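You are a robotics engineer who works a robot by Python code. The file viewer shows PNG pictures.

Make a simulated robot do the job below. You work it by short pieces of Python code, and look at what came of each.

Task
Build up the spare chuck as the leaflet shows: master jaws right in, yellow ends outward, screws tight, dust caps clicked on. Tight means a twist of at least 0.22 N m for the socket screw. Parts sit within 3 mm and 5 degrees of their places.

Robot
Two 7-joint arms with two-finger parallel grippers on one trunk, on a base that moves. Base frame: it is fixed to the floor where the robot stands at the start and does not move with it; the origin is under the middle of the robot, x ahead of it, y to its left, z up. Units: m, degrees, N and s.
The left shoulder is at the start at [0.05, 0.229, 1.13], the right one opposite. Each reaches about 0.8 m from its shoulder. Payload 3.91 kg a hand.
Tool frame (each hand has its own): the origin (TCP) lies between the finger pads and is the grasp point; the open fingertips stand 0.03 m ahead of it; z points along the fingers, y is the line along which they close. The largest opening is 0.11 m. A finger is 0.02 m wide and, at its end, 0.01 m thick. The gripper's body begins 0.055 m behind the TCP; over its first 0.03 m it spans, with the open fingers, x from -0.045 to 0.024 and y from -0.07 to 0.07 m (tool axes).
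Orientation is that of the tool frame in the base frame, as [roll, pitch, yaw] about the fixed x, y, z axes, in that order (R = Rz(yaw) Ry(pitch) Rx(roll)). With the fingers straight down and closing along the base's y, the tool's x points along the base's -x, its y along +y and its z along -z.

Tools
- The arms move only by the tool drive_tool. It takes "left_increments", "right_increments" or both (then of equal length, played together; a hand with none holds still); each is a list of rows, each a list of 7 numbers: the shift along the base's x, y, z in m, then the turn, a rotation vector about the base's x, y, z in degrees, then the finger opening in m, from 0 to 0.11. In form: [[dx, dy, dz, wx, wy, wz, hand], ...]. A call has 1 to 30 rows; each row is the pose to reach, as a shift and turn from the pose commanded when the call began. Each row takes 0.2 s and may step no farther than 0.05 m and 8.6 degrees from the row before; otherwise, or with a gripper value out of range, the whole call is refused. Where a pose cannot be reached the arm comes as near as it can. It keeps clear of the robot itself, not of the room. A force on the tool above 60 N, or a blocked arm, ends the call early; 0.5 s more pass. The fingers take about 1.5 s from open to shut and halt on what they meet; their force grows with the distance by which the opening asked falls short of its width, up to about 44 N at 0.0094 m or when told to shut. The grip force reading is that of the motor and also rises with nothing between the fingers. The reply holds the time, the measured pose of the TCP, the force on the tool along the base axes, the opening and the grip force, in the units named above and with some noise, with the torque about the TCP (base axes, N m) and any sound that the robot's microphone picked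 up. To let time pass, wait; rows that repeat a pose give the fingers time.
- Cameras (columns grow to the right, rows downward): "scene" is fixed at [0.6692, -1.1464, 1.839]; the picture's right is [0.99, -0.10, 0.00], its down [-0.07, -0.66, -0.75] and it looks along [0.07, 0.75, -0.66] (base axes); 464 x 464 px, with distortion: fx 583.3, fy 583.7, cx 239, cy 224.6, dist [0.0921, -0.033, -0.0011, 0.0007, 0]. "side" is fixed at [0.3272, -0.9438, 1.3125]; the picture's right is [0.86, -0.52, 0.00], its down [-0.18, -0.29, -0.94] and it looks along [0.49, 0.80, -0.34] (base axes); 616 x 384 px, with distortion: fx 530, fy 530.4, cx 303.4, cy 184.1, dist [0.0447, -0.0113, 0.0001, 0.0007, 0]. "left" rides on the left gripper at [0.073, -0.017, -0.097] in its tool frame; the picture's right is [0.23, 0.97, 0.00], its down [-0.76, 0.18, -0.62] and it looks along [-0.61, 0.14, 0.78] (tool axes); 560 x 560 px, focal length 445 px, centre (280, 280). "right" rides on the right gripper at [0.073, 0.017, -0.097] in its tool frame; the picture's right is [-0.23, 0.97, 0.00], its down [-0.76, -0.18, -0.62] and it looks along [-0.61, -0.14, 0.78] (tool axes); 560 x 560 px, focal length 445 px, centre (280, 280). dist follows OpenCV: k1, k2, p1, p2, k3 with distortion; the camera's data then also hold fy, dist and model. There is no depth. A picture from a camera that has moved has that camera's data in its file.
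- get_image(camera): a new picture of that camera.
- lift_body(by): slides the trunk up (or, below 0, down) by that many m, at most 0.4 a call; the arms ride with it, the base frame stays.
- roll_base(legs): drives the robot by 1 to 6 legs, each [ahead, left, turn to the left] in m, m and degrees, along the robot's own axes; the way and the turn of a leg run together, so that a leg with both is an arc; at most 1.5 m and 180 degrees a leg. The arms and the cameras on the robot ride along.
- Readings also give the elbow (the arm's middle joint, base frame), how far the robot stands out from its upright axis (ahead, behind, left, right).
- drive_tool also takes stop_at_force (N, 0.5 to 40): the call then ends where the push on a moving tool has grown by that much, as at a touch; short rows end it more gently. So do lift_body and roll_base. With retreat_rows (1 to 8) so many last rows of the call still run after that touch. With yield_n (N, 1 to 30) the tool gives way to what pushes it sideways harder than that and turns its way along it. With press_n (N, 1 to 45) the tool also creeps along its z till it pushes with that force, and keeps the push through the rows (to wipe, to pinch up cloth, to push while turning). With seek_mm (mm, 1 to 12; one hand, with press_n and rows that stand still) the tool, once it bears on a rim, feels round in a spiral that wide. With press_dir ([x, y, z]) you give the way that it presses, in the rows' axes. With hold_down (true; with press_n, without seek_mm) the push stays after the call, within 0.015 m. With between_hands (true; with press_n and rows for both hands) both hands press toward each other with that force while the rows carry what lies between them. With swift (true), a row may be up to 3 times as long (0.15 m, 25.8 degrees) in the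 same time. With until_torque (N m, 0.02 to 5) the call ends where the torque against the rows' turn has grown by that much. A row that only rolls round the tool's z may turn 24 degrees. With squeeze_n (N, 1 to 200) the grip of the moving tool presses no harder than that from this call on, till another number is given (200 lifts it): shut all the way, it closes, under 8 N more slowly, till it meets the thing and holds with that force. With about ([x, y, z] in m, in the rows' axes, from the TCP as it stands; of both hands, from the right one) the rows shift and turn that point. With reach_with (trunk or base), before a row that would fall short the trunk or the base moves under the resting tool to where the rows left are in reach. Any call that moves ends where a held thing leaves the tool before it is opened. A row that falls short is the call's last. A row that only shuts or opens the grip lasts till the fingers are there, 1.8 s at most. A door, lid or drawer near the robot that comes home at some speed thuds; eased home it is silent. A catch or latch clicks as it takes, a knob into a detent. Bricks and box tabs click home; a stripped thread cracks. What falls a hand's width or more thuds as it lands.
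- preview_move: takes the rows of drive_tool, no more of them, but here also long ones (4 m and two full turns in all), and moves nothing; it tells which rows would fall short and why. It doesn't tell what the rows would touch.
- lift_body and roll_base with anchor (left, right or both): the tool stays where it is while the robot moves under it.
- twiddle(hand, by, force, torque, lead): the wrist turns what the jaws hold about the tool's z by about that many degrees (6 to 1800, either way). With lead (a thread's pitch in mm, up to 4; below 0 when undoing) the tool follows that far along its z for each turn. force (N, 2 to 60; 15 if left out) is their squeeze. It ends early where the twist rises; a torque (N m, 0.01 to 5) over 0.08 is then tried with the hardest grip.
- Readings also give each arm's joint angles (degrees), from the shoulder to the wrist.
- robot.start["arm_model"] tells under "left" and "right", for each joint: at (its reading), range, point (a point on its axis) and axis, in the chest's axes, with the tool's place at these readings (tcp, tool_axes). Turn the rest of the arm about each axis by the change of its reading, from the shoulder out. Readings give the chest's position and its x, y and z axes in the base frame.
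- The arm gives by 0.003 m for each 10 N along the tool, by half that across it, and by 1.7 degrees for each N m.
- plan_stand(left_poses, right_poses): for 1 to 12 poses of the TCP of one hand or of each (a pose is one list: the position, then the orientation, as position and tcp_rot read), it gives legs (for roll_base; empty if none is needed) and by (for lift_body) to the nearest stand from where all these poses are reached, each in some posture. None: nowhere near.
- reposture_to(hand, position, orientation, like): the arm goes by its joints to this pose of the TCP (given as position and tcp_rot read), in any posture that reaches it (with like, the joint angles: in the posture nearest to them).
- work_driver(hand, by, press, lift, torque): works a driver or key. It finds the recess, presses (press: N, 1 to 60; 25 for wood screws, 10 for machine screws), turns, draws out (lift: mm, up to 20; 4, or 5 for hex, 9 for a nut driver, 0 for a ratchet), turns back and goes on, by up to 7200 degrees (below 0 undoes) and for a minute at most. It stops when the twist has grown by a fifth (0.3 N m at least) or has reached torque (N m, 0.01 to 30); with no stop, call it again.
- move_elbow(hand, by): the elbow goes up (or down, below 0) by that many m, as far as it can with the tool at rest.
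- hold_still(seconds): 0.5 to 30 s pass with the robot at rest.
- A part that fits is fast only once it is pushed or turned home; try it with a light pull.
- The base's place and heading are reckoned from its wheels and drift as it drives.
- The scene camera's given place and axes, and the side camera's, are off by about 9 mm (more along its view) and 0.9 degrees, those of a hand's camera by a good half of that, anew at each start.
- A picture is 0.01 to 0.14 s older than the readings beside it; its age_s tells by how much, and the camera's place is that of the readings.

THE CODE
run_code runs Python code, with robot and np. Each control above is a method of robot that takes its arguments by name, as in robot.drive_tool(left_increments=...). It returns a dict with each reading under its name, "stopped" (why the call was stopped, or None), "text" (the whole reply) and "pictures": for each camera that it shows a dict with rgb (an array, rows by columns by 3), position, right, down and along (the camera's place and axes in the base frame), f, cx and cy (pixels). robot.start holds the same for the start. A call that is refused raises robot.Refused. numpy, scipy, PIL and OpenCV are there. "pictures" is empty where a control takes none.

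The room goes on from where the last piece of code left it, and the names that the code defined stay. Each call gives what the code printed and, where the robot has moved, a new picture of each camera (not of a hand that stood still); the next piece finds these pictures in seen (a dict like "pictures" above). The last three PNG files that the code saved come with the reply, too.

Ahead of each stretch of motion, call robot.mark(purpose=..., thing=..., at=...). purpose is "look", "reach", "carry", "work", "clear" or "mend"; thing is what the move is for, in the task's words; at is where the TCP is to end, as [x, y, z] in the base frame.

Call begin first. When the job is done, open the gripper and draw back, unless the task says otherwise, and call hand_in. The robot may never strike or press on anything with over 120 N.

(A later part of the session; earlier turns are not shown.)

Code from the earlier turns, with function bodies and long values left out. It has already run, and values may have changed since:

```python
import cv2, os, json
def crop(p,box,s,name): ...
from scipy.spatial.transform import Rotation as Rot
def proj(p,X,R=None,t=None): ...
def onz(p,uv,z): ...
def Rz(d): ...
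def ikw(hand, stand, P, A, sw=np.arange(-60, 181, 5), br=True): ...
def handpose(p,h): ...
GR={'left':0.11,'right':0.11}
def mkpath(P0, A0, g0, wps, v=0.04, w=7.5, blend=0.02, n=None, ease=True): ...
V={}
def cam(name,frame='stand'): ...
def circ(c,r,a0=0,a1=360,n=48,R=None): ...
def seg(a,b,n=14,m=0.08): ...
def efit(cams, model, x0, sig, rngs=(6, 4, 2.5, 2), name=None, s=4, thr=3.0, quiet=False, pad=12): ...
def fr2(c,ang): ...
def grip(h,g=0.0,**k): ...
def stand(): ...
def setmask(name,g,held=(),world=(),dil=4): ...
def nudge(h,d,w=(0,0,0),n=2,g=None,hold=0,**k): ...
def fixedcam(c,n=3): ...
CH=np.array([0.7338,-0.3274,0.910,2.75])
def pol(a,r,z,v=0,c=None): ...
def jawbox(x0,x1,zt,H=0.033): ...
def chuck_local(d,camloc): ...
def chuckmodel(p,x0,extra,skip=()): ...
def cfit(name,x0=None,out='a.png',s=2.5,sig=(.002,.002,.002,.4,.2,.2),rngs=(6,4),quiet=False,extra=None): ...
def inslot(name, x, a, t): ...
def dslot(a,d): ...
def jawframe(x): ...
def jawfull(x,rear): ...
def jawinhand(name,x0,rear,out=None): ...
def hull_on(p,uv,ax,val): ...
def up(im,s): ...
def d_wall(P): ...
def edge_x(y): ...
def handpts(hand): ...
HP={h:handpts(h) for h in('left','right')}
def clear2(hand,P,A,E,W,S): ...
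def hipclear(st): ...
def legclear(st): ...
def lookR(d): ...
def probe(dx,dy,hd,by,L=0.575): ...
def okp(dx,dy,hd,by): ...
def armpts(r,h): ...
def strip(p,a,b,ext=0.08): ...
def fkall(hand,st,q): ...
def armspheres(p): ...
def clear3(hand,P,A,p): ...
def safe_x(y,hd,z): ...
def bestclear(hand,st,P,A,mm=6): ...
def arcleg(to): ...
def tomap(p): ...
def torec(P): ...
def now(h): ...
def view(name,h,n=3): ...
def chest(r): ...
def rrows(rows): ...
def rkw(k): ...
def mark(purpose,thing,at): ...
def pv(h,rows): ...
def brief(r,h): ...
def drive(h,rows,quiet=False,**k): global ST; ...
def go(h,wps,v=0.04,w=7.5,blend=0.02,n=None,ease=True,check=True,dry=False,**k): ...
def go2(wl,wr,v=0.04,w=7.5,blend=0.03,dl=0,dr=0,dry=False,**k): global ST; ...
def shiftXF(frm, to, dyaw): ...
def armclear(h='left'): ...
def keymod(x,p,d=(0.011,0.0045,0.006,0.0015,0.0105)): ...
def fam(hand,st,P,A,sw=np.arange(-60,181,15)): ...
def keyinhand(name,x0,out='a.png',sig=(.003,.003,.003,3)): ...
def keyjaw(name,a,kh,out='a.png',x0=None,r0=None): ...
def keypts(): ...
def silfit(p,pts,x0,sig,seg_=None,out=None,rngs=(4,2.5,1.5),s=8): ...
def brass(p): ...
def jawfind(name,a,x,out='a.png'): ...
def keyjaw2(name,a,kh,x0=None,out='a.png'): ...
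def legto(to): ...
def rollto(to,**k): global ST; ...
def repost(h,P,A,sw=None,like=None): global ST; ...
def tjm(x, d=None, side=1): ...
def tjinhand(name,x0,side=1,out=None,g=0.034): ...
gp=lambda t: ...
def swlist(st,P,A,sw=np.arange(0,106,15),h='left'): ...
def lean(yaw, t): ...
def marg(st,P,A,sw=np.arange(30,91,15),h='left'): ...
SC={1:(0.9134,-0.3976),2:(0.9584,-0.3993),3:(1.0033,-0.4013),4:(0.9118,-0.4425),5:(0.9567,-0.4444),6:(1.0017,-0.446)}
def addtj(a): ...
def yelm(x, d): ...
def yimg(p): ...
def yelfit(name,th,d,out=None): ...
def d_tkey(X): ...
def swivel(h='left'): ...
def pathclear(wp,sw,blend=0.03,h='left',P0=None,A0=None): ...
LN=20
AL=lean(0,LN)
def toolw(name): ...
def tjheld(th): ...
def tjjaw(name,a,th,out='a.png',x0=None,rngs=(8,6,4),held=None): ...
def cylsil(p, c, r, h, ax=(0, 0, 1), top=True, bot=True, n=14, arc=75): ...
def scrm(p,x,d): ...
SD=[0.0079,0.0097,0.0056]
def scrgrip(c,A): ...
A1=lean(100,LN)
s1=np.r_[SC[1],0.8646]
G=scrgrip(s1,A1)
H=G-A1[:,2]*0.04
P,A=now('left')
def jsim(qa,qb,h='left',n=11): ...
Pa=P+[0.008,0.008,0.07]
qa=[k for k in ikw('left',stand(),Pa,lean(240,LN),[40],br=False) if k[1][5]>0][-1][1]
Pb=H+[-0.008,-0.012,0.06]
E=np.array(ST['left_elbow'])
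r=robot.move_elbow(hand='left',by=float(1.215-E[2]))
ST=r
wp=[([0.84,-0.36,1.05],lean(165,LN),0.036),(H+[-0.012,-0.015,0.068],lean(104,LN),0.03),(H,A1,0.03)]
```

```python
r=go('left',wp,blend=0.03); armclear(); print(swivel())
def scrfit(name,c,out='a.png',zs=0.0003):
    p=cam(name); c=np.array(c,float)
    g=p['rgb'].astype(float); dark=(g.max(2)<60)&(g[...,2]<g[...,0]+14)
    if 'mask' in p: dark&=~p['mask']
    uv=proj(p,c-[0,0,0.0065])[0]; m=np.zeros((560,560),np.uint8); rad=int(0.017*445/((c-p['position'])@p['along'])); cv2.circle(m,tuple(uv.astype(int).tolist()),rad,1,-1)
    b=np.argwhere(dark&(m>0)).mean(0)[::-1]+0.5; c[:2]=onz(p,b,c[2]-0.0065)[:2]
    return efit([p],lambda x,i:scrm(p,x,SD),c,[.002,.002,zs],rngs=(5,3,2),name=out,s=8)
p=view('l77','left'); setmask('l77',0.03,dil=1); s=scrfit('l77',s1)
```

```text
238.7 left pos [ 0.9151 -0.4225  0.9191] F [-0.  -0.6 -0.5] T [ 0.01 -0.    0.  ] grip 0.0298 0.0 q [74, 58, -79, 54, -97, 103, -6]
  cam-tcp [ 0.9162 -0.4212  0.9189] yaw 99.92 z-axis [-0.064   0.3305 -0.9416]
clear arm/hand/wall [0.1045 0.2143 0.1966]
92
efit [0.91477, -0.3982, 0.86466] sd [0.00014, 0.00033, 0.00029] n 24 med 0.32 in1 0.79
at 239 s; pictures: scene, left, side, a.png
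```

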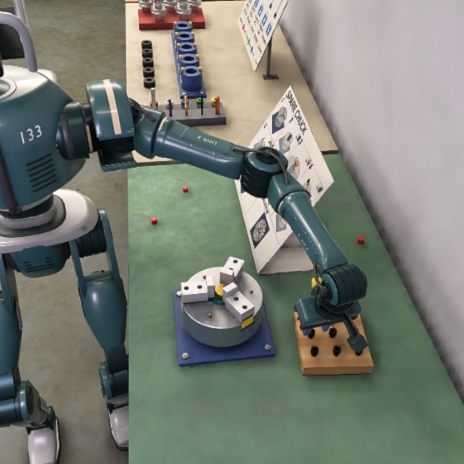

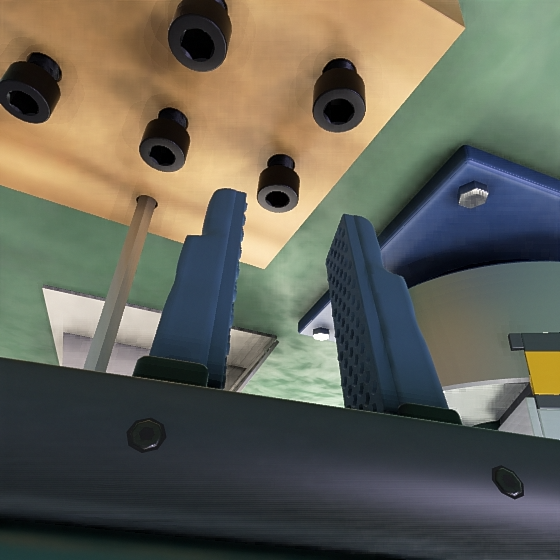

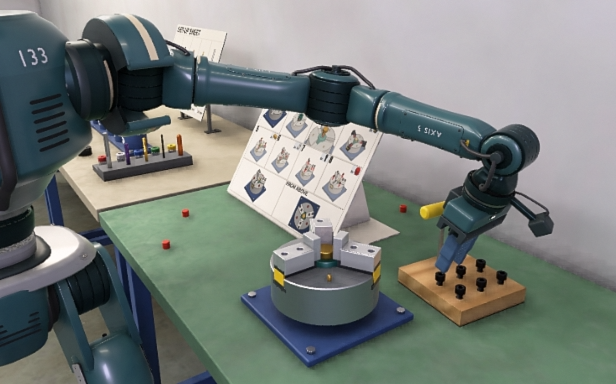

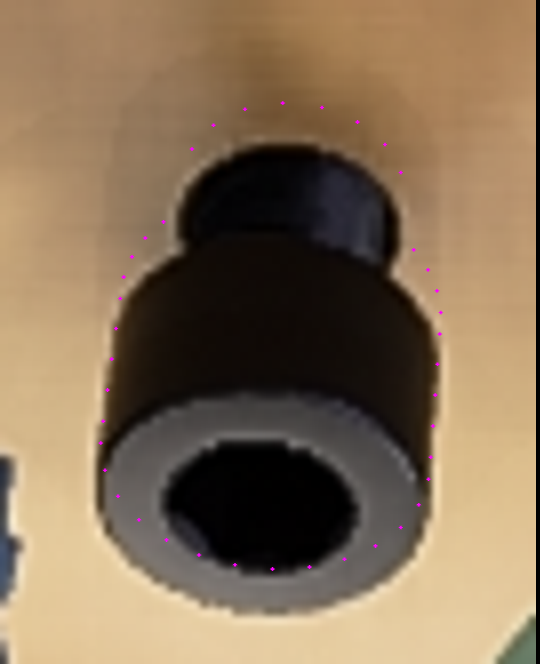

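```python
def woodimg(p):
    q=dict(p); a=p['rgb'].astype(float); y=np.clip((a[...,0]-a[...,2])*2.5,0,255).astype(np.uint8); q['rgb']=np.dstack([y]*3); q.pop('_f',None); return q
def scrfit(name,c,out='a.png',zs=0.0003):
    p=cam(name); c=np.array(c,float)
    g=p['rgb'].astype(float); dark=(g[...,0]-g[...,2]<25)
    if 'mask' in p: dark&=~p['mask']
    for it in range(2):
        uv=proj(p,c-[0,0,0.0075])[0]; m=np.zeros((560,560),np.uint8); rad=int(0.016*445/((c-p['position'])@p['along'])); cv2.circle(m,tuple(uv.astype(int).tolist()),rad,1,-1)
        b=np.argwhere(dark&(m>0)).mean(0)[::-1]+0.5; c[:2]=onz(p,b,c[2]-0.0075)[:2]
    c=efit([woodimg(p)],lambda x,i:scrm(p,x,SD),c,[.002,.002,zs],rngs=(6,3),quiet=True)
    return efit([p],lambda x,i:scrm(p,x,SD),c,[.001,.001,zs],rngs=(2,1.5),name=out,s=6)
s=scrfit('l77',s1)
for k in(2,4,5,6): scrfit('l77',np.r_[SC[k],0.8646],out=None)
print(SC)
```

```text
efit [0.91386, -0.39546, 0.86478] sd [0.00012, 0.00029, 0.00028] n 40 med 0.50 in1 1.00
efit [0.95906, -0.39777, 0.86488] sd [7e-05, 0.00027, 0.00028] n 40 med 0.49 in1 1.00
efit [0.91195, -0.44097, 0.86504] sd [0.00012, 0.00018, 0.00028] n 40 med 0.54 in1 0.95
efit [0.95688, -0.44265, 0.86489] sd [6e-05, 0.00022, 0.00028] n 29 med 0.33 in1 0.86
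code153:9: RuntimeWarning: Mean of empty slice.
  b=np.argwhere(dark&(m>0)).mean(0)[::-1]+0.5; c[:2]=onz(p,b,c[2]-0.0075)[:2]
numpy/_core/_methods.py:136: RuntimeWarning: invalid value encountered in divide
  ret = um.true_divide(
Traceback (most recent call last):
  File "code153", line 13, in <module>
    for k in(2,4,5,6): scrfit('l77',np.r_[SC[k],0.8646],out=None)
                       ~~~~~~^^^^^^^^^^^^^^^^^^^^^^^^^^^^^^^^^^^^
  File "code153", line 8, in scrfit
    uv=proj(p,c-[0,0,0.0075])[0]; m=np.zeros((560,560),np.uint8); rad=int(0.016*445/((c-p['position'])@p['along'])); cv2.circle(m,tuple(uv.astype(int).tolist()),rad,1,-1)
                                                                      ~~~^^^^^^^^^^^^^^^^^^^^^^^^^^^^^^^^^^^^^^^^^^
ValueError: cannot convert float NaN to integer
at 239 s; pictures: a.png
```

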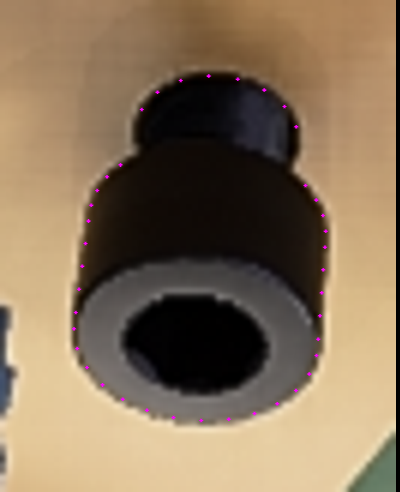

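```python
SD=[0.00805,0.010,0.0057]
G=scrgrip(s,A1); mark('reach','socket screw',G)
r=go('left',[(G,A1,0.028)],v=0.02)
p=view('l78','left'); P,A=handpose(p,'left'); setmask('l78',0.028,dil=1); s_=scrfit('l78',s)
print('head top in tool',(A.T@(s_-P)*1000).round(2),'want',(A1.T@(s-G)*1000).round(2))
```

```text
239.8 left pos [ 0.9163 -0.4078  0.8834] F [-1.1  0.  -0.4] T [ 0.04  0.01 -0.01] grip 0.028 0.1 q [70, 59, -79, 56, -97, 99, -6]
  cam-tcp [ 0.916  -0.4082  0.8831] yaw 100.15 z-axis [-0.0629  0.34   -0.9383]
efit [0.914, -0.39581, 0.86496] sd [0.00013, 0.00033, 0.00024] n 38 med 0.32 in1 0.92
head top in tool [-5.52 -0.28 21.32] want [-4.75 -0.   20.67]
at 240 s; pictures: scene, left, side, a.png
```

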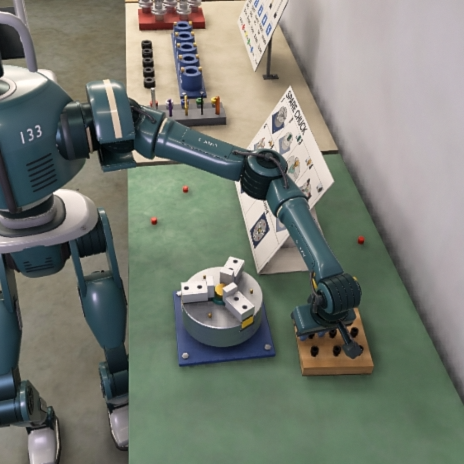

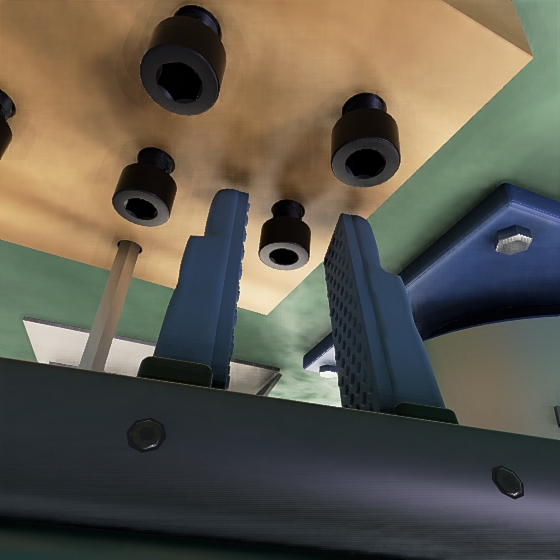

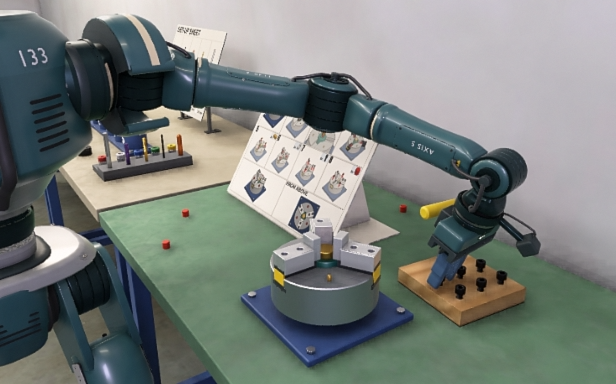

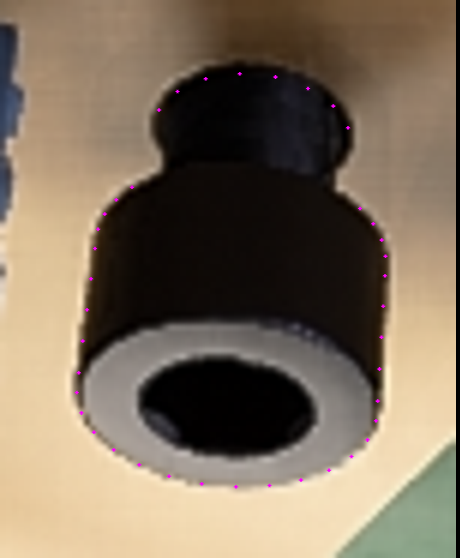

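```python
def scrgrip(c,A): return np.array([c[0],c[1],c[2]-0.005])-A[:,2]*0.0245
G=scrgrip(s_,A); r=nudge('left',G-P,n=2)
r=grip('left',0.0,squeeze_n=20)
p=view('l79','left'); Pg,Ag=handpose(p,'left'); print('head top in tool',(Ag.T@(s_-Pg)*1000).round(2))
mark('carry','socket screw',pol(-60,0.047,0.975))
r=go('left',[(Pg+[0,0,0.045],Ag,None)],v=0.02,stop_at_force=10)
p=view('l80','left'); crop(p,(200,100,380,300),5,'a.png')
```

```text
240.7 left pos [ 0.9151 -0.4029  0.8829] F [ 0.5 -0.   0.4] T [ 0.01 -0.   -0.03] grip 0.028 0.0 q [69, 60, -79, 57, -96, 99, -5]
242.0 left pos [ 0.915  -0.4026  0.883 ] F [-0.9  0.5 -0.4] T [0.   0.   0.03] grip 0.0154 17.5 q [69, 60, -79, 58, -97, 98, -5]
head top in tool [-0.77 -0.82 20.2 ]
244.3 left pos [ 0.9157 -0.4038  0.9293] F [ 0.6 -0.2  0.2] T [ 0.02 -0.04  0.01] grip 0.0151 17.2 q [74, 62, -78, 61, -97, 104, -4]
  cam-tcp [ 0.9174 -0.4036  0.9281] yaw 99.81 z-axis [-0.0535  0.3395 -0.9391]
at 244 s; pictures: scene, left, side, a.png
```

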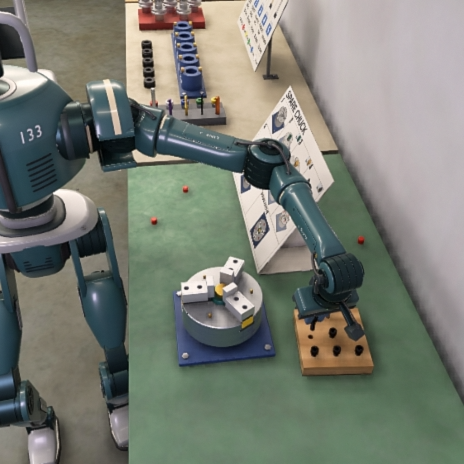

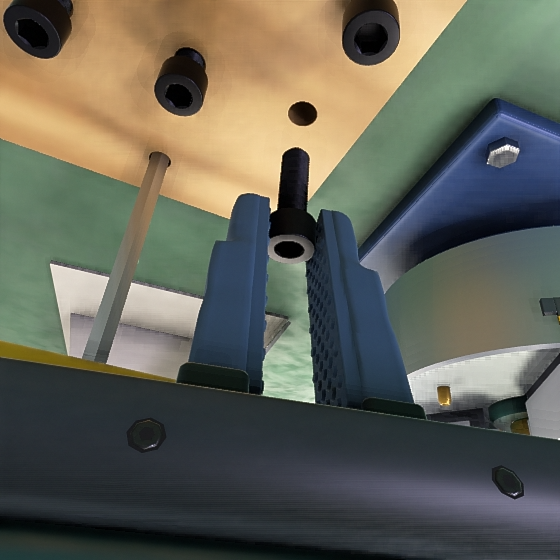

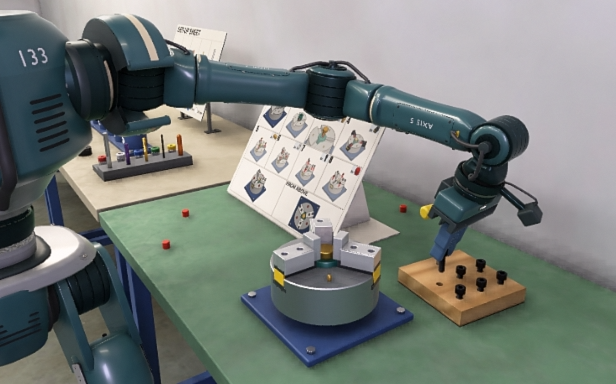

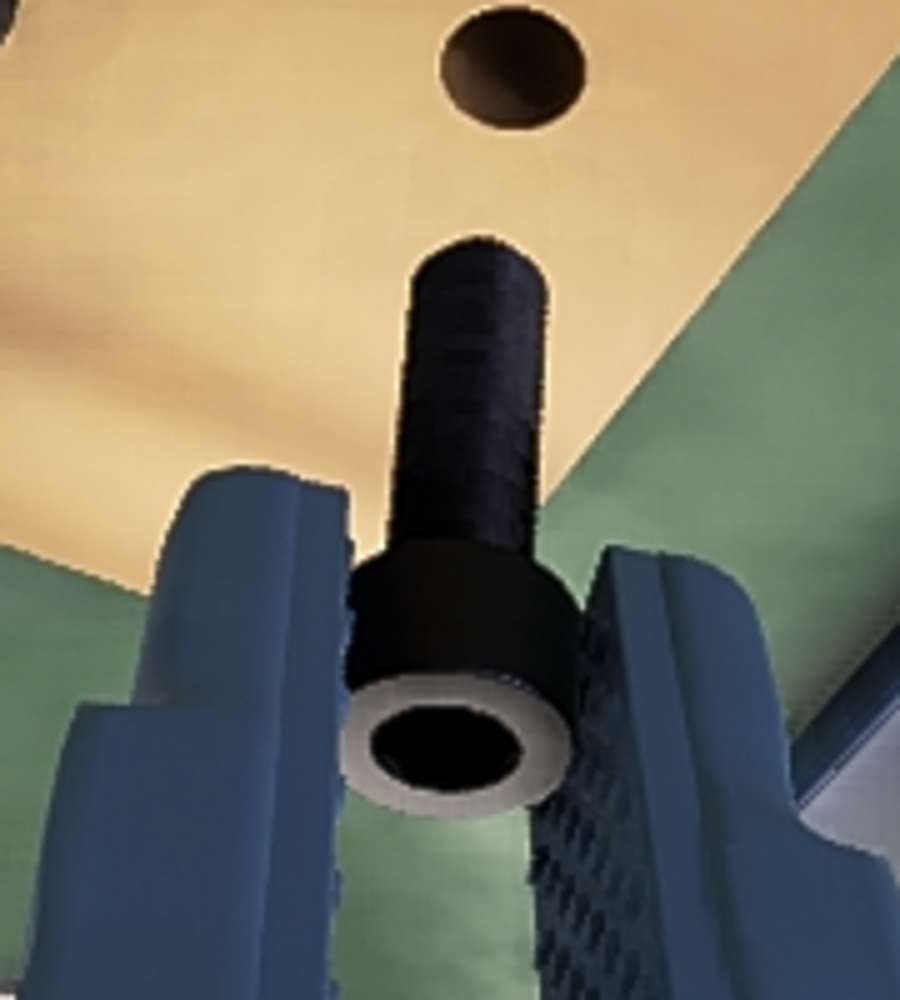

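```python
def axof(x): return Rot.from_euler('xy',[x[3],x[4]],degrees=True).apply([0,0,1.])
def scrh(p,x,d,ring=True):
    R,H,r,Ls=d; c=np.array(x[:3]); ax=axof(x)
    w=np.array(p['position'])-c; w-=ax*(w@ax); dd=np.linalg.norm(w); w/=dd; s=np.cross(ax,w)
    f=lambda a,rr,z:c+rr*(np.cos(np.radians(a))[:,None]*w+np.sin(np.radians(a))[:,None]*s)+ax*z
    a0=np.degrees(np.arccos(r/dd)); L=[f(np.linspace(140,220,9),R,0)]
    if ring: L.append(f(np.linspace(-60,60,10),R,0))
    z0=-(H+(R+0.001)*abs((p['position']-c)@ax)/dd+0.001)
    if z0>-(H+Ls)+0.004:
        for g in(-1,1): L.append(seg(f(np.array([g*a0]),r,z0)[0],f(np.array([g*a0]),r,-(H+Ls))[0],10))
    L.append(f(np.linspace(-70,70,12),r,-(H+Ls)))
    return L
setmask('l80',0.016,dil=0); p=toolw('l80'); c0=AL@(Ag.T@(s_-Pg)); c0[1]=0; print(c0)
xx=efit([p],lambda x,i:scrh(p,x,[0.00805,0.01,x[5],x[6]]),np.r_[c0,0,0,0.0049,0.027],[.001,.0005,.0003,2,0.01,.0005,.005],rngs=(8,5,3,2),name='a.png',s=7)
P,A=handpose(V['l80'],'left'); F=A@AL.T
q=fixedcam('side'); crop(q,(415,235,470,300),12,'b.png')
print(proj(q,np.array([P+F@xx[:3],P+F@(xx[:3]-[0,0,0.01+xx[6]])])))
```

```text
[ 0.0076  0.     -0.0187]
efit [0.00596, 1e-05, -0.01894, -0.62247, 2e-05, 0.00477, 0.02698] sd [0.00043, 0.00024, 0.00027, 0.47283, 0.01, 6e-05, 0.00031] n 39 med 0.18 in1 0.95
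Traceback (most recent call last):
  File "code30", line 3, in fixedcam
    q=dict(cam(c)); q['rgb']=grab(c,n)['rgb']; q.pop('_f',None); return q
           ~~~^^^
  File "code17", line 37, in cam
    R,t=vpose(p,CAL[h],SO.get(p['stand'],np.zeros(6)),VN.get(name))
        ~~~~~^^^^^^^^^^^^^^^^^^^^^^^^^^^^^^^^^^^^^^^^^^^^^^^^^^^^^^
  File "code17", line 27, in vpose
    Rs,ts=s2m(p['stand'],so); R=Rs@R; t=Rs@t+ts
          ~~~^^^^^^^^^^^^^^^
  File "code17", line 23, in s2m
    so=SO[s] if so is None else so; R=Rot.from_rotvec(so[3:]).as_matrix(); return R,SC[s]+so[:3]-R@SC[s]
                                                                                    ~~^^^
KeyError: 0
at 244 s; pictures: a.png
```

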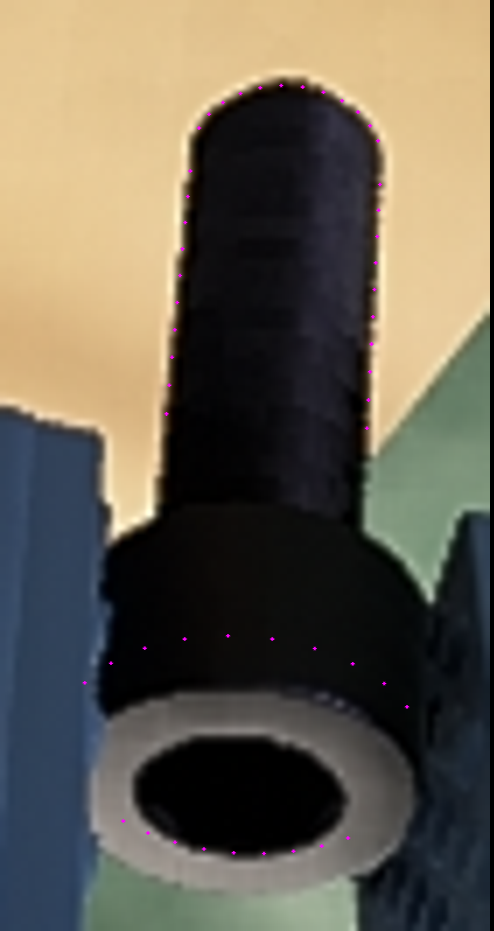

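```python
SCR=SC; SC={0:np.zeros(3),1:np.array([0.356,-0.21,1.0])}
setmask('l80',0.016,dil=0); p=toolw('l80'); c1=onz(p,(291.3,249.2),c0[2]); print(c0,c1)
xx=efit([p],lambda x,i:scrh(p,x,[0.00805,0.01,x[5],x[6]]),np.r_[c1,0,0,0.0048,0.030],[.001,.0005,.0002,2,0.01,.0005,.005],rngs=(4,3,2),name='a.png',s=7)
P,A=handpose(V['l80'],'left'); F=A@AL.T
q=fixedcam('side'); crop(q,(415,235,470,300),12,'b.png')
print(proj(q,np.array([P+F@xx[:3],P+F@(xx[:3]-[0,0,0.01+xx[6]])])))
```

```text
[ 0.0076  0.     -0.0187] [ 0.0086  0.0012 -0.0187]
efit [0.00897, 0.00086, -0.01874, -1.10765, 9e-05, 0.00491, 0.03041] sd [0.00029, 0.00015, 0.00019, 0.29167, 0.01, 6e-05, 0.00025] n 48 med 0.22 in1 1.00
[[441.9608 249.0451]
 [439.9181 270.9484]]
at 244 s; pictures: a.png, b.png
```

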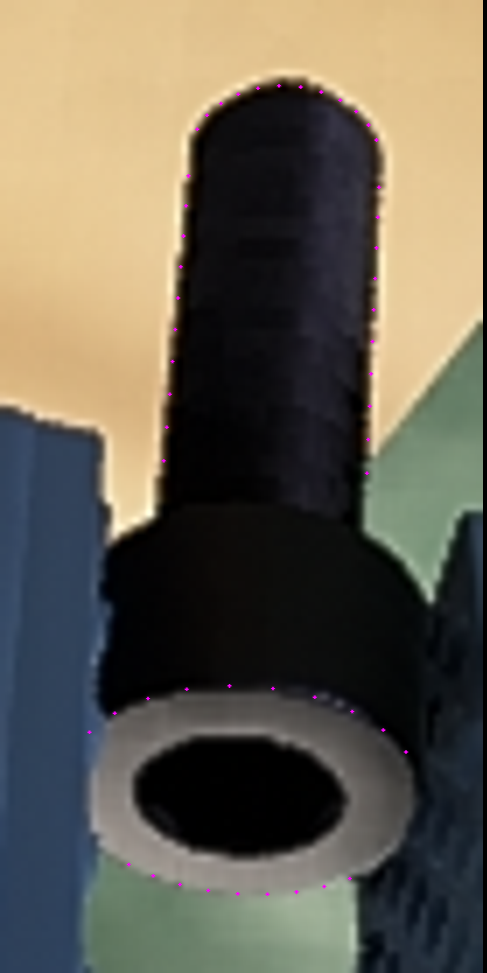

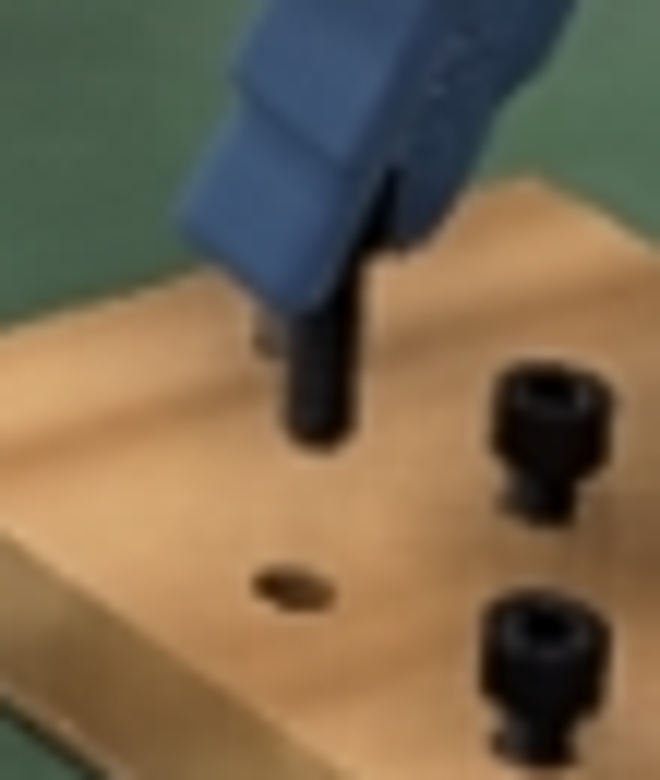

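```python
SH=[0.00805,0.010,0.0049,0.0302]
def scrinhand(name,x0,out=None,quiet=False,ring=True):
    setmask(name,0.016,dil=0); p=toolw(name)
    return efit([p],lambda x,i:scrh(p,x,SH,ring),x0,[.0005,.0003,.0002,1.5,1.5],rngs=(4,3,2),name=out,s=6,quiet=quiet)
def tipof(sh): return np.array(sh[:3])-axof(sh)*(SH[1]+SH[3])
def scrheld(sh):
    ax=axof(sh); c=np.array(sh[:3]); return [np.vstack([circ(c,0.008),circ(c-ax*0.01,0.008)])@AL,np.vstack([circ(c-ax*0.01,0.005),circ(tipof(sh),0.005)])@AL]
RJ={180:0.0593,-60:0.0605,60:0.0601}
def holepos(a,k): return pol(a,RJ[a]+k*0.0135,0.9417)
def scrhole(name,a,k,sh,out='a.png',world=(),side=1,x0=None):
    setmask(name,0.016,scrheld(sh),world,dil=3); p=cam(name)
    if x0 is None:
        try: x=cfit(name,None,out=None,rngs=(8,6,4),sig=(.003,.003,.002,.4,.08,.08),quiet=True)
        except Exception as e: x=np.r_[CH[:4],0,0]
    else: x=x0
    t=efit([p],lambda x,i:tjm(x,side=1),np.r_[pol(a,RJ[a],x[2]+0.0315,c=x),x[3]+a],(.001,.001,.0004,0.5),rngs=(4,3,2),name=out,s=4,quiet=True,pad=25)
    P,A=handpose(V[name],V[name]['hand']); F=A@AL.T; T=P+F@tipof(sh); hc=fr2(t[:3],t[3])(k*0.0135,0,0)
    d=Rz(t[3]).T@(T-hc)*1000; ax=Rz(t[3]).T@F@axof(sh)
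    print('jaw r,v,z',(Rz(x[3]+a).T@(t[:3]-x[:3])*1000).round(2),'| tip - hole (u,v,z)',d.round(2),'lean',np.degrees(ax[:2]).round(1)); return d,x
sh=scrinhand('l80',np.r_[xx[:3],-1,0]); print(tipof(sh))
def scrpose(a,k,yaw,sh,dz,ln=None):
    A=lean(yaw,LN if ln is None else ln); return holepos(a,k)+[0,0,dz]-A@AL.T@tipof(sh),A
Pt,At=scrpose(-60,-1,122.75,sh,0.006); print(Pt)
wp=[([0.90,-0.415,0.995],lean(102,LN),None),(Pt+[0.03,-0.02,0.02],lean(120,LN),None),(Pt,At,None)]
r=go('left',wp,blend=0.025)
view('l81','left'); sh=scrinhand('l81',sh); d,x=scrhole('l81',-60,-1,sh)
```

```text
efit [0.00904, 0.00081, -0.01875, -1.09363, 0.42757] sd [0.00024, 0.00013, 0.00017, 0.25831, 0.2832] n 48 med 0.19 in1 0.96
[ 0.0087  0.     -0.0589]
[ 0.764  -0.3743  1.0066]
246.3 left pos [ 0.7643 -0.3757  1.007 ] F [ 0.1 -0.3 -0.7] T [0.   0.02 0.02] grip 0.0151 16.5 q [76, 72, -73, 98, -78, 108, 49]
  cam-tcp [ 0.7643 -0.3761  1.006 ] yaw 122.68 z-axis [-0.1868  0.2876 -0.9394]
efit [0.00903, 0.00074, -0.01873, -1.05167, 0.6437] sd [0.00023, 0.00014, 0.00017, 0.25605, 0.23718] n 48 med 0.14 in1 1.00
jaw r,v,z [60.09 -0.1  30.95] | tip - hole (u,v,z) [ 1.88 -2.4   5.49] lean [-0.6 -0.9]
at 246 s; pictures: scene, left, side, a.png
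```

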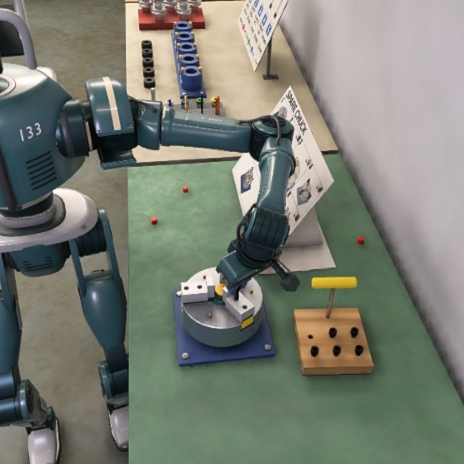

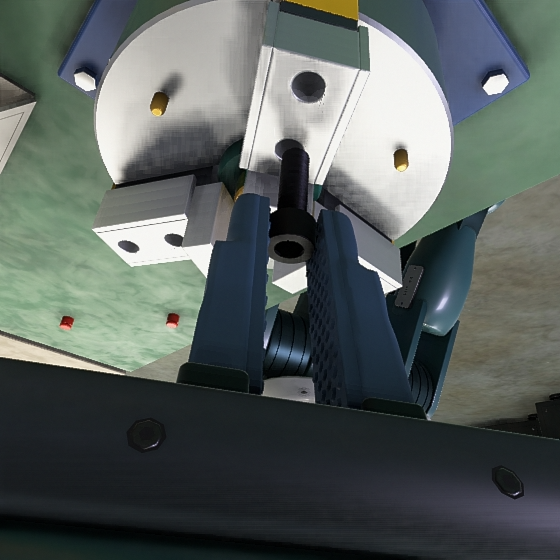

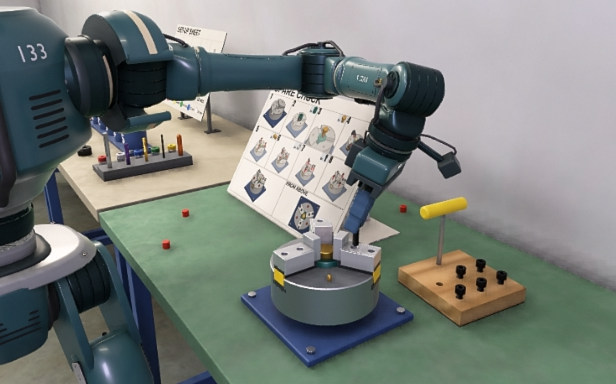

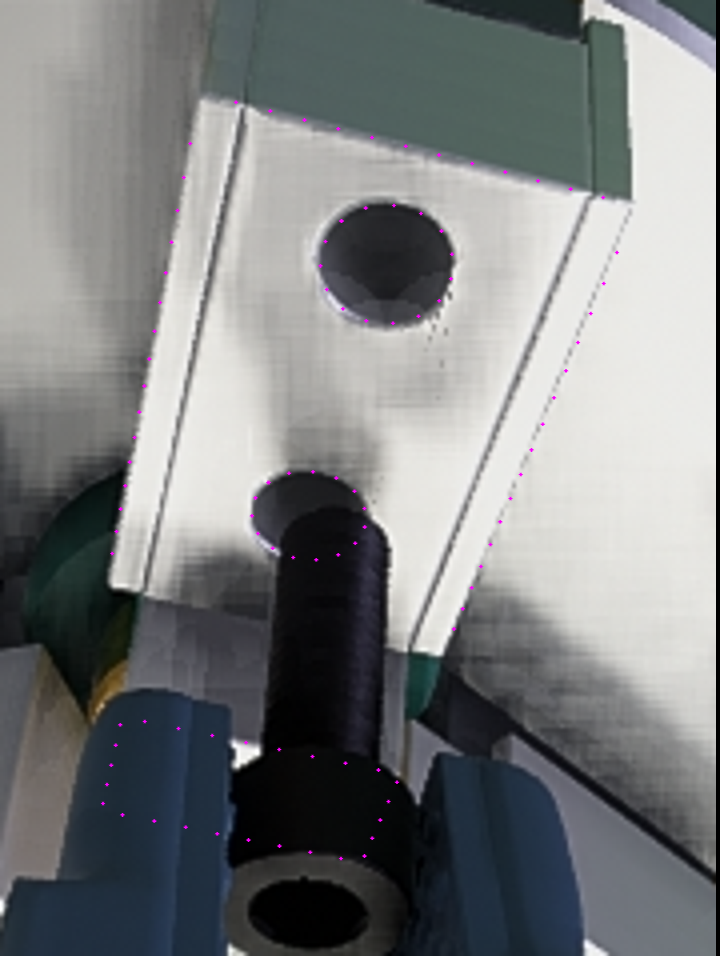

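```python
r=nudge('left',dslot(-60,[-d[0]*0.9,-d[1]*0.9,-(d[2]-1.8)]),n=3)
view('l82','left'); sh=scrinhand('l82',sh,quiet=True); d,x=scrhole('l82',-60,-1,sh)
```

```text
247.2 left pos [ 0.7644 -0.3718  1.0039] F [ 0.2  0.3 -0.3] T [0.   0.   0.02] grip 0.0151 16.7 q [76, 73, -73, 99, -78, 107, 49]
jaw r,v,z [60.09 -0.12 31.02] | tip - hole (u,v,z) [-0.69  0.72  2.57] lean [-0.8 -0.7]
at 247 s; pictures: scene, left, side, a.png
```

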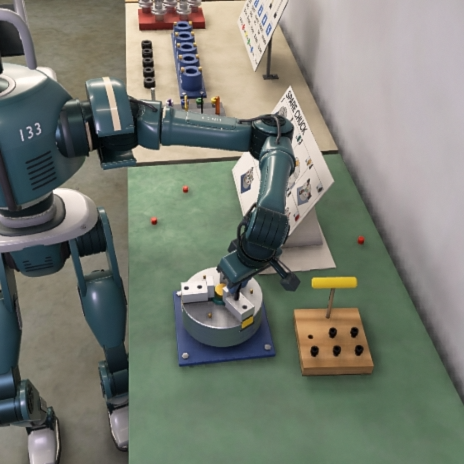

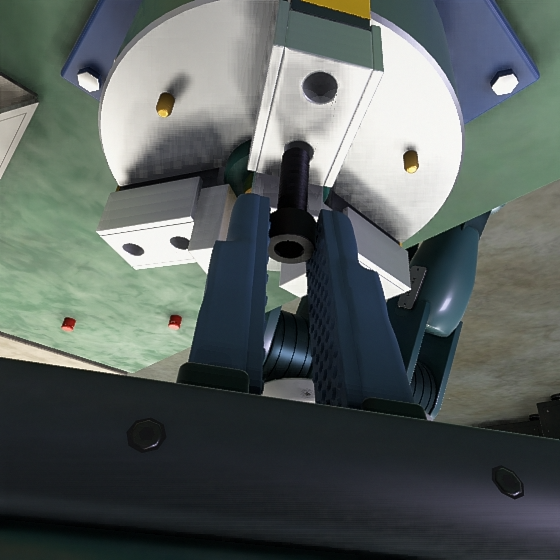

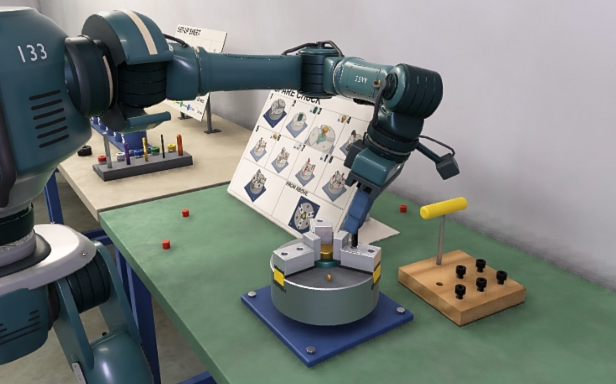

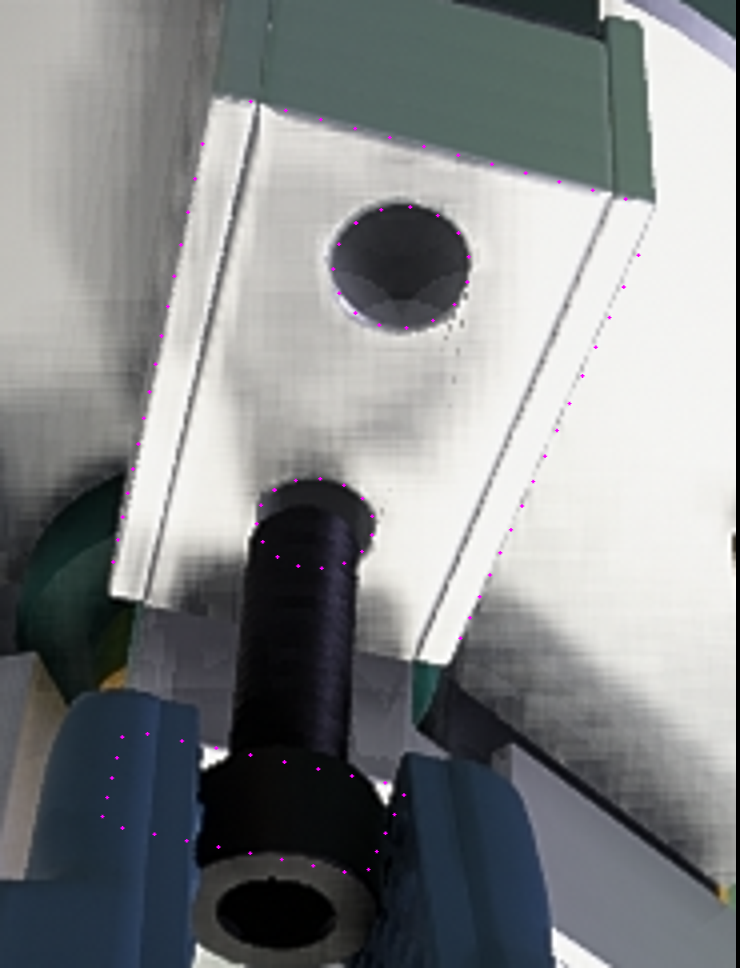

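```python
g=GR['left']
def sink(a,du,dv,zs,f=4):
    rows=[list(dslot(a,[du*min(1,k/zs[1]),dv*min(1,k/zs[1]),-k]))+[0,0,0,GR['left']] for k in zs]; return drive('left',rows,stop_at_force=f)
r=sink(-60,0.55,-0.6,[0.6,1.5,3,5,8,12,16,20,23,26,29],f=5)
view('l83','left'); sh2=scrinhand('l83',sh,quiet=True); d,x=scrhole('l83',-60,-1,sh)
```

```text
STOP: stopped in row 11 (left hand): the force on the tool changed by as much as was asked; the commanded pose now l
250.2 left pos [ 0.7631 -0.3725  0.9756] F [1.3 1.5 0.9] T [0.04 0.02 0.01] grip 0.0151 17.2 q [73, 73, -74, 98, -80, 104, 48]
jaw r,v,z [60.14 -0.55 30.73] | tip - hole (u,v,z) [ -0.04   0.18 -25.07] lean [-0.6 -0.8]
at 250 s; pictures: scene, left, side, a.png
```

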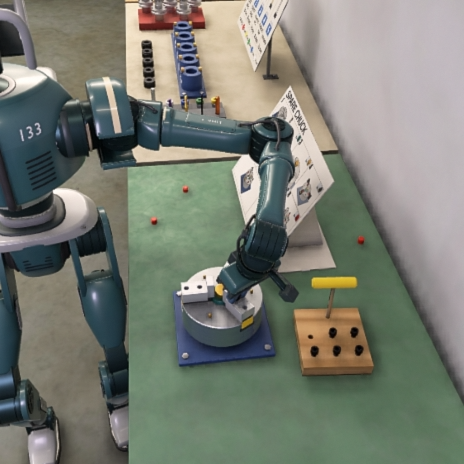

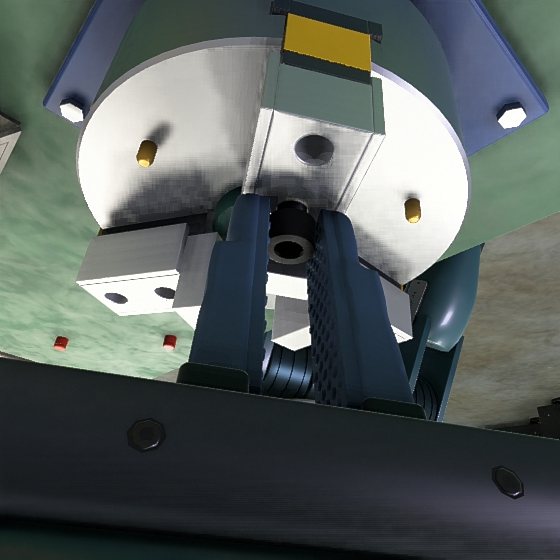

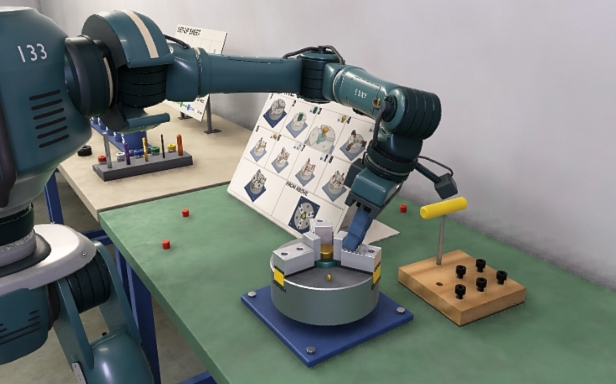

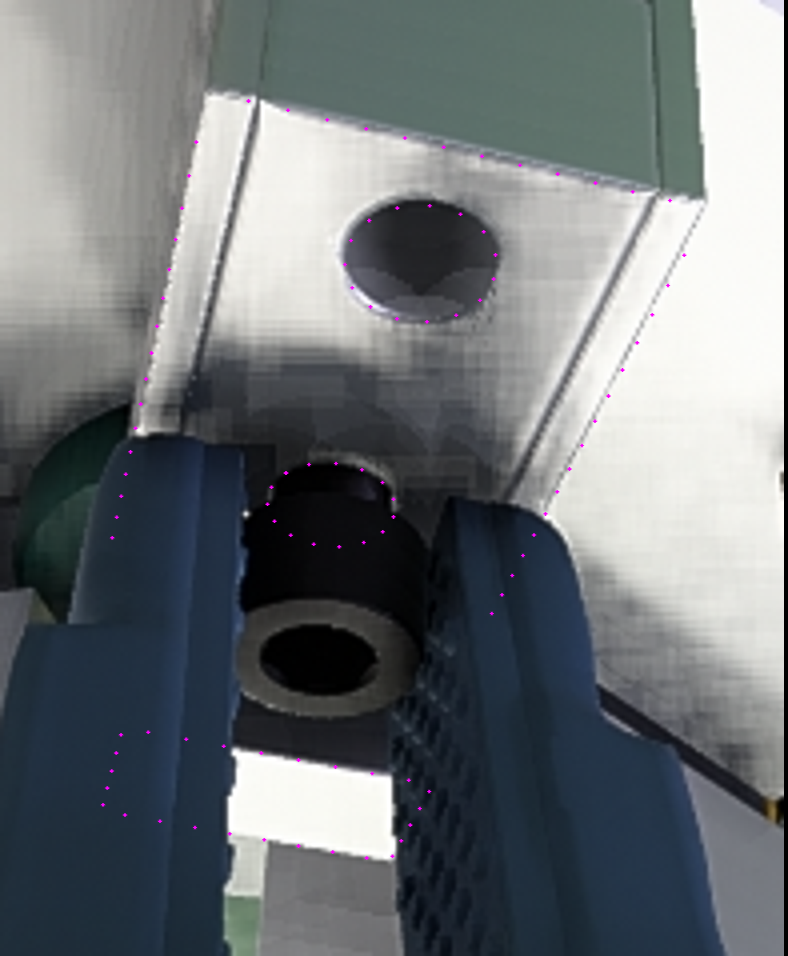

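```python
mark('clear','socket screw',np.array([0.775,-0.39,1.0]))
r=grip('left',0.027)
p=view('l84','left'); crop(p,(200,130,400,330),4,'b.png')
P,A=now('left')
def scrstart(k,A): 
    c=np.r_[np.array(SCR[k])+[0.0004,0.0017],0.8648]; G=scrgrip(c,A); return c,G,G-A[:,2]*0.032
s2,G,H=scrstart(2,A1)
mark('reach','socket screw',G)
wp=[(P+[0.004,-0.006,0.03],lean(122,LN),0.028),([0.87,-0.43,0.995],lean(105,LN),0.028),(H+[-0.015,-0.012,0.03],A1,0.028),(H,A1,0.028)]
for P_,A_,g_ in mkpath(P,A,0.028,wp,blend=0.025): print(round((d_tkey(P_+HP['left'][0]@A_.T)-HP['left'][1]).min(),3),end=' ')
r=go('left',wp,blend=0.025)
p=view('l85','left'); setmask('l85',0.028,dil=1); s=scrfit('l85',s2)
```

```text
250.8 left pos [ 0.763  -0.3736  0.9756] F [0.6 0.1 0.3] T [-0.01 -0.01  0.03] grip 0.0275 0.1 q [73, 72, -74, 98, -80, 104, 48]
0.106 0.102 0.073 0.054 0.049 0.048 0.052 0.049 0.042 253.0 left pos [ 0.9614 -0.4138  0.9169] F [ 0.   0.2 -0.3] T [-0.01  0.03  0.01] grip 0.0275 0.0 q [75, 54, -79, 39, -101, 102, -18]
  cam-tcp [ 0.9625 -0.4128  0.915 ] yaw 100.10 z-axis [-0.0583  0.3385 -0.9391]
efit [0.9599, -0.39784, 0.86441] sd [0.00011, 0.00027, 0.00026] n 40 med 0.19 in1 1.00
at 253 s; pictures: scene, left, side, b.png, a.png
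```

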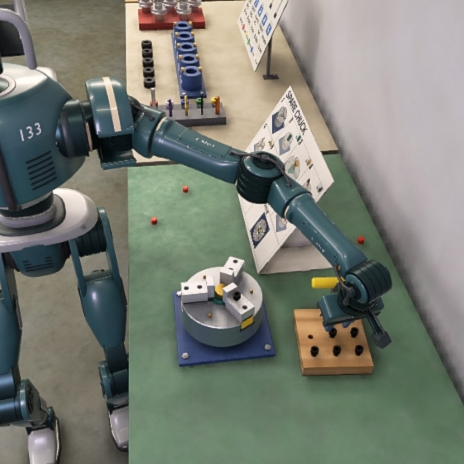

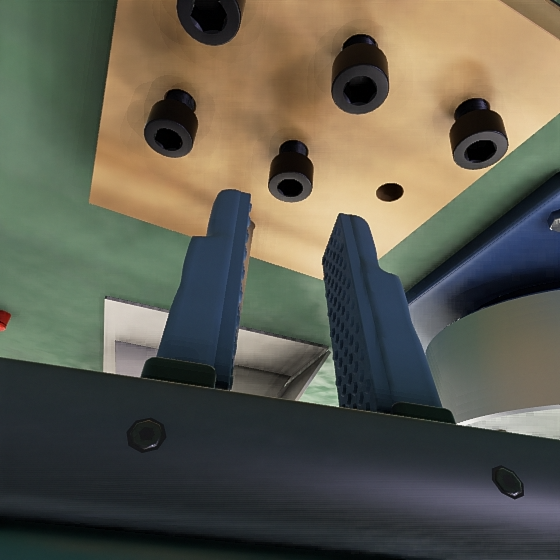

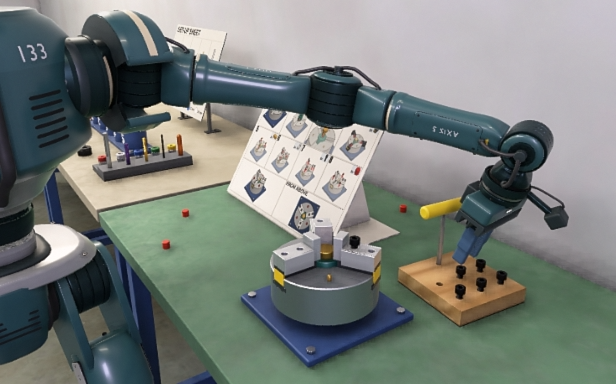

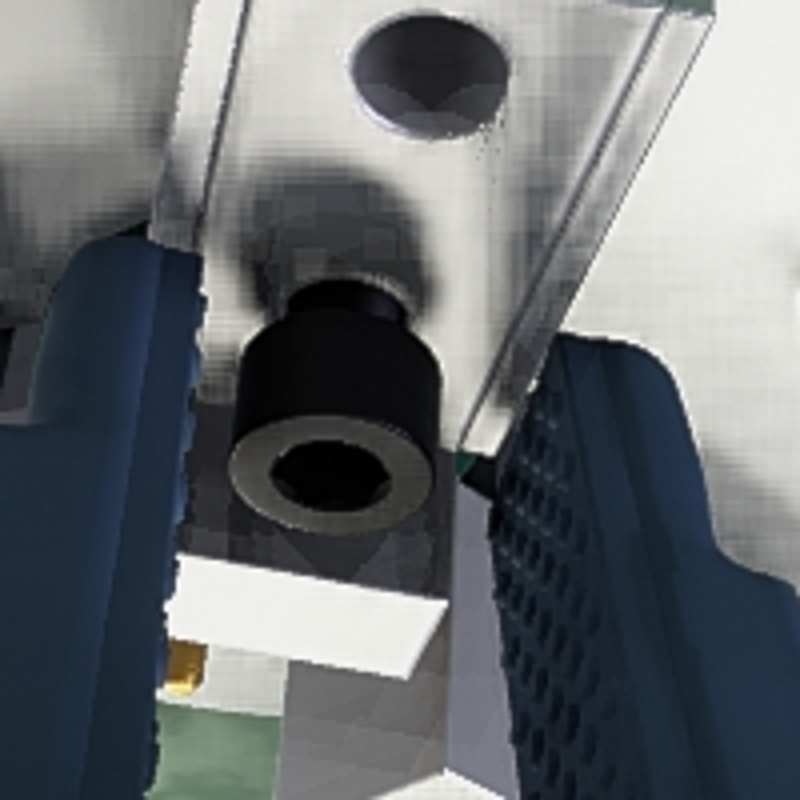

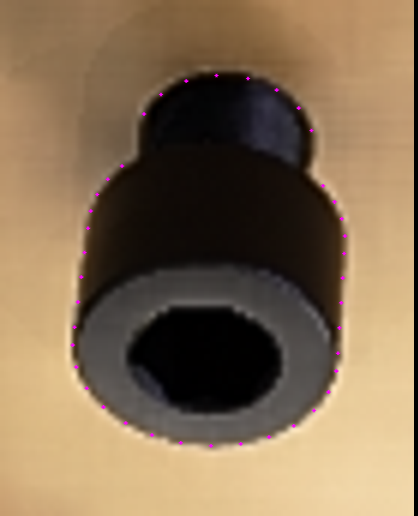

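```python
def tkclear(P,A): return (d_tkey(P+HP['left'][0]@A.T)-HP['left'][1]).min()
HP0=HP['left']
ex=np.array([[x,y,z] for x in(-0.045,-0.024) for y in(-0.028,-0.014,0,0.014,0.028) for z in(-0.055,-0.07,-0.085)]+[[x,y,-0.055] for x in(-0.024,0.024) for y in(-0.07,-0.042,-0.014,0.014,0.042,0.07)]+[[x,y,z] for x in(-0.012,0.012) for y in(-0.025,0.025) for z in(-0.045,-0.03,-0.015,0,0.015,0.03)])
HP['left']=(np.vstack([HP0[0],ex]),np.r_[HP0[1],np.zeros(len(ex))])
G=scrgrip(s,A1); print([round(tkclear(G+[0,0,k],A1),3) for k in(0,0.01,0.02,0.03,0.045,0.06)])
r=go('left',[(G,A1,0.028)],v=0.02)
p=view('l86','left'); P,A=handpose(p,'left'); setmask('l86',0.028,dil=1); s_=scrfit('l86',s,out=None)
print('head top in tool',(A.T@(s_-P)*1000).round(2),'want',(A1.T@(s-G)*1000).round(2))
```

```text
[np.float64(0.02), np.float64(0.02), np.float64(0.023), np.float64(0.029), np.float64(0.034), np.float64(0.032)]
254.2 left pos [ 0.9596 -0.4088  0.8821] F [-0.5 -0.3  0.1] T [-0.01  0.01  0.01] grip 0.0275 0.0 q [71, 53, -79, 37, -100, 97, -18]
  cam-tcp [ 0.9608 -0.408   0.88  ] yaw 100.14 z-axis [-0.057   0.3384 -0.9393]
efit [0.95971, -0.39748, 0.86433] sd [0.00012, 0.00032, 0.00023] n 40 med 0.23 in1 0.93
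head top in tool [-4.54 -0.7  18.32] want [-1.71 -0.   19.8 ]
at 254 s; pictures: scene, left, side
```

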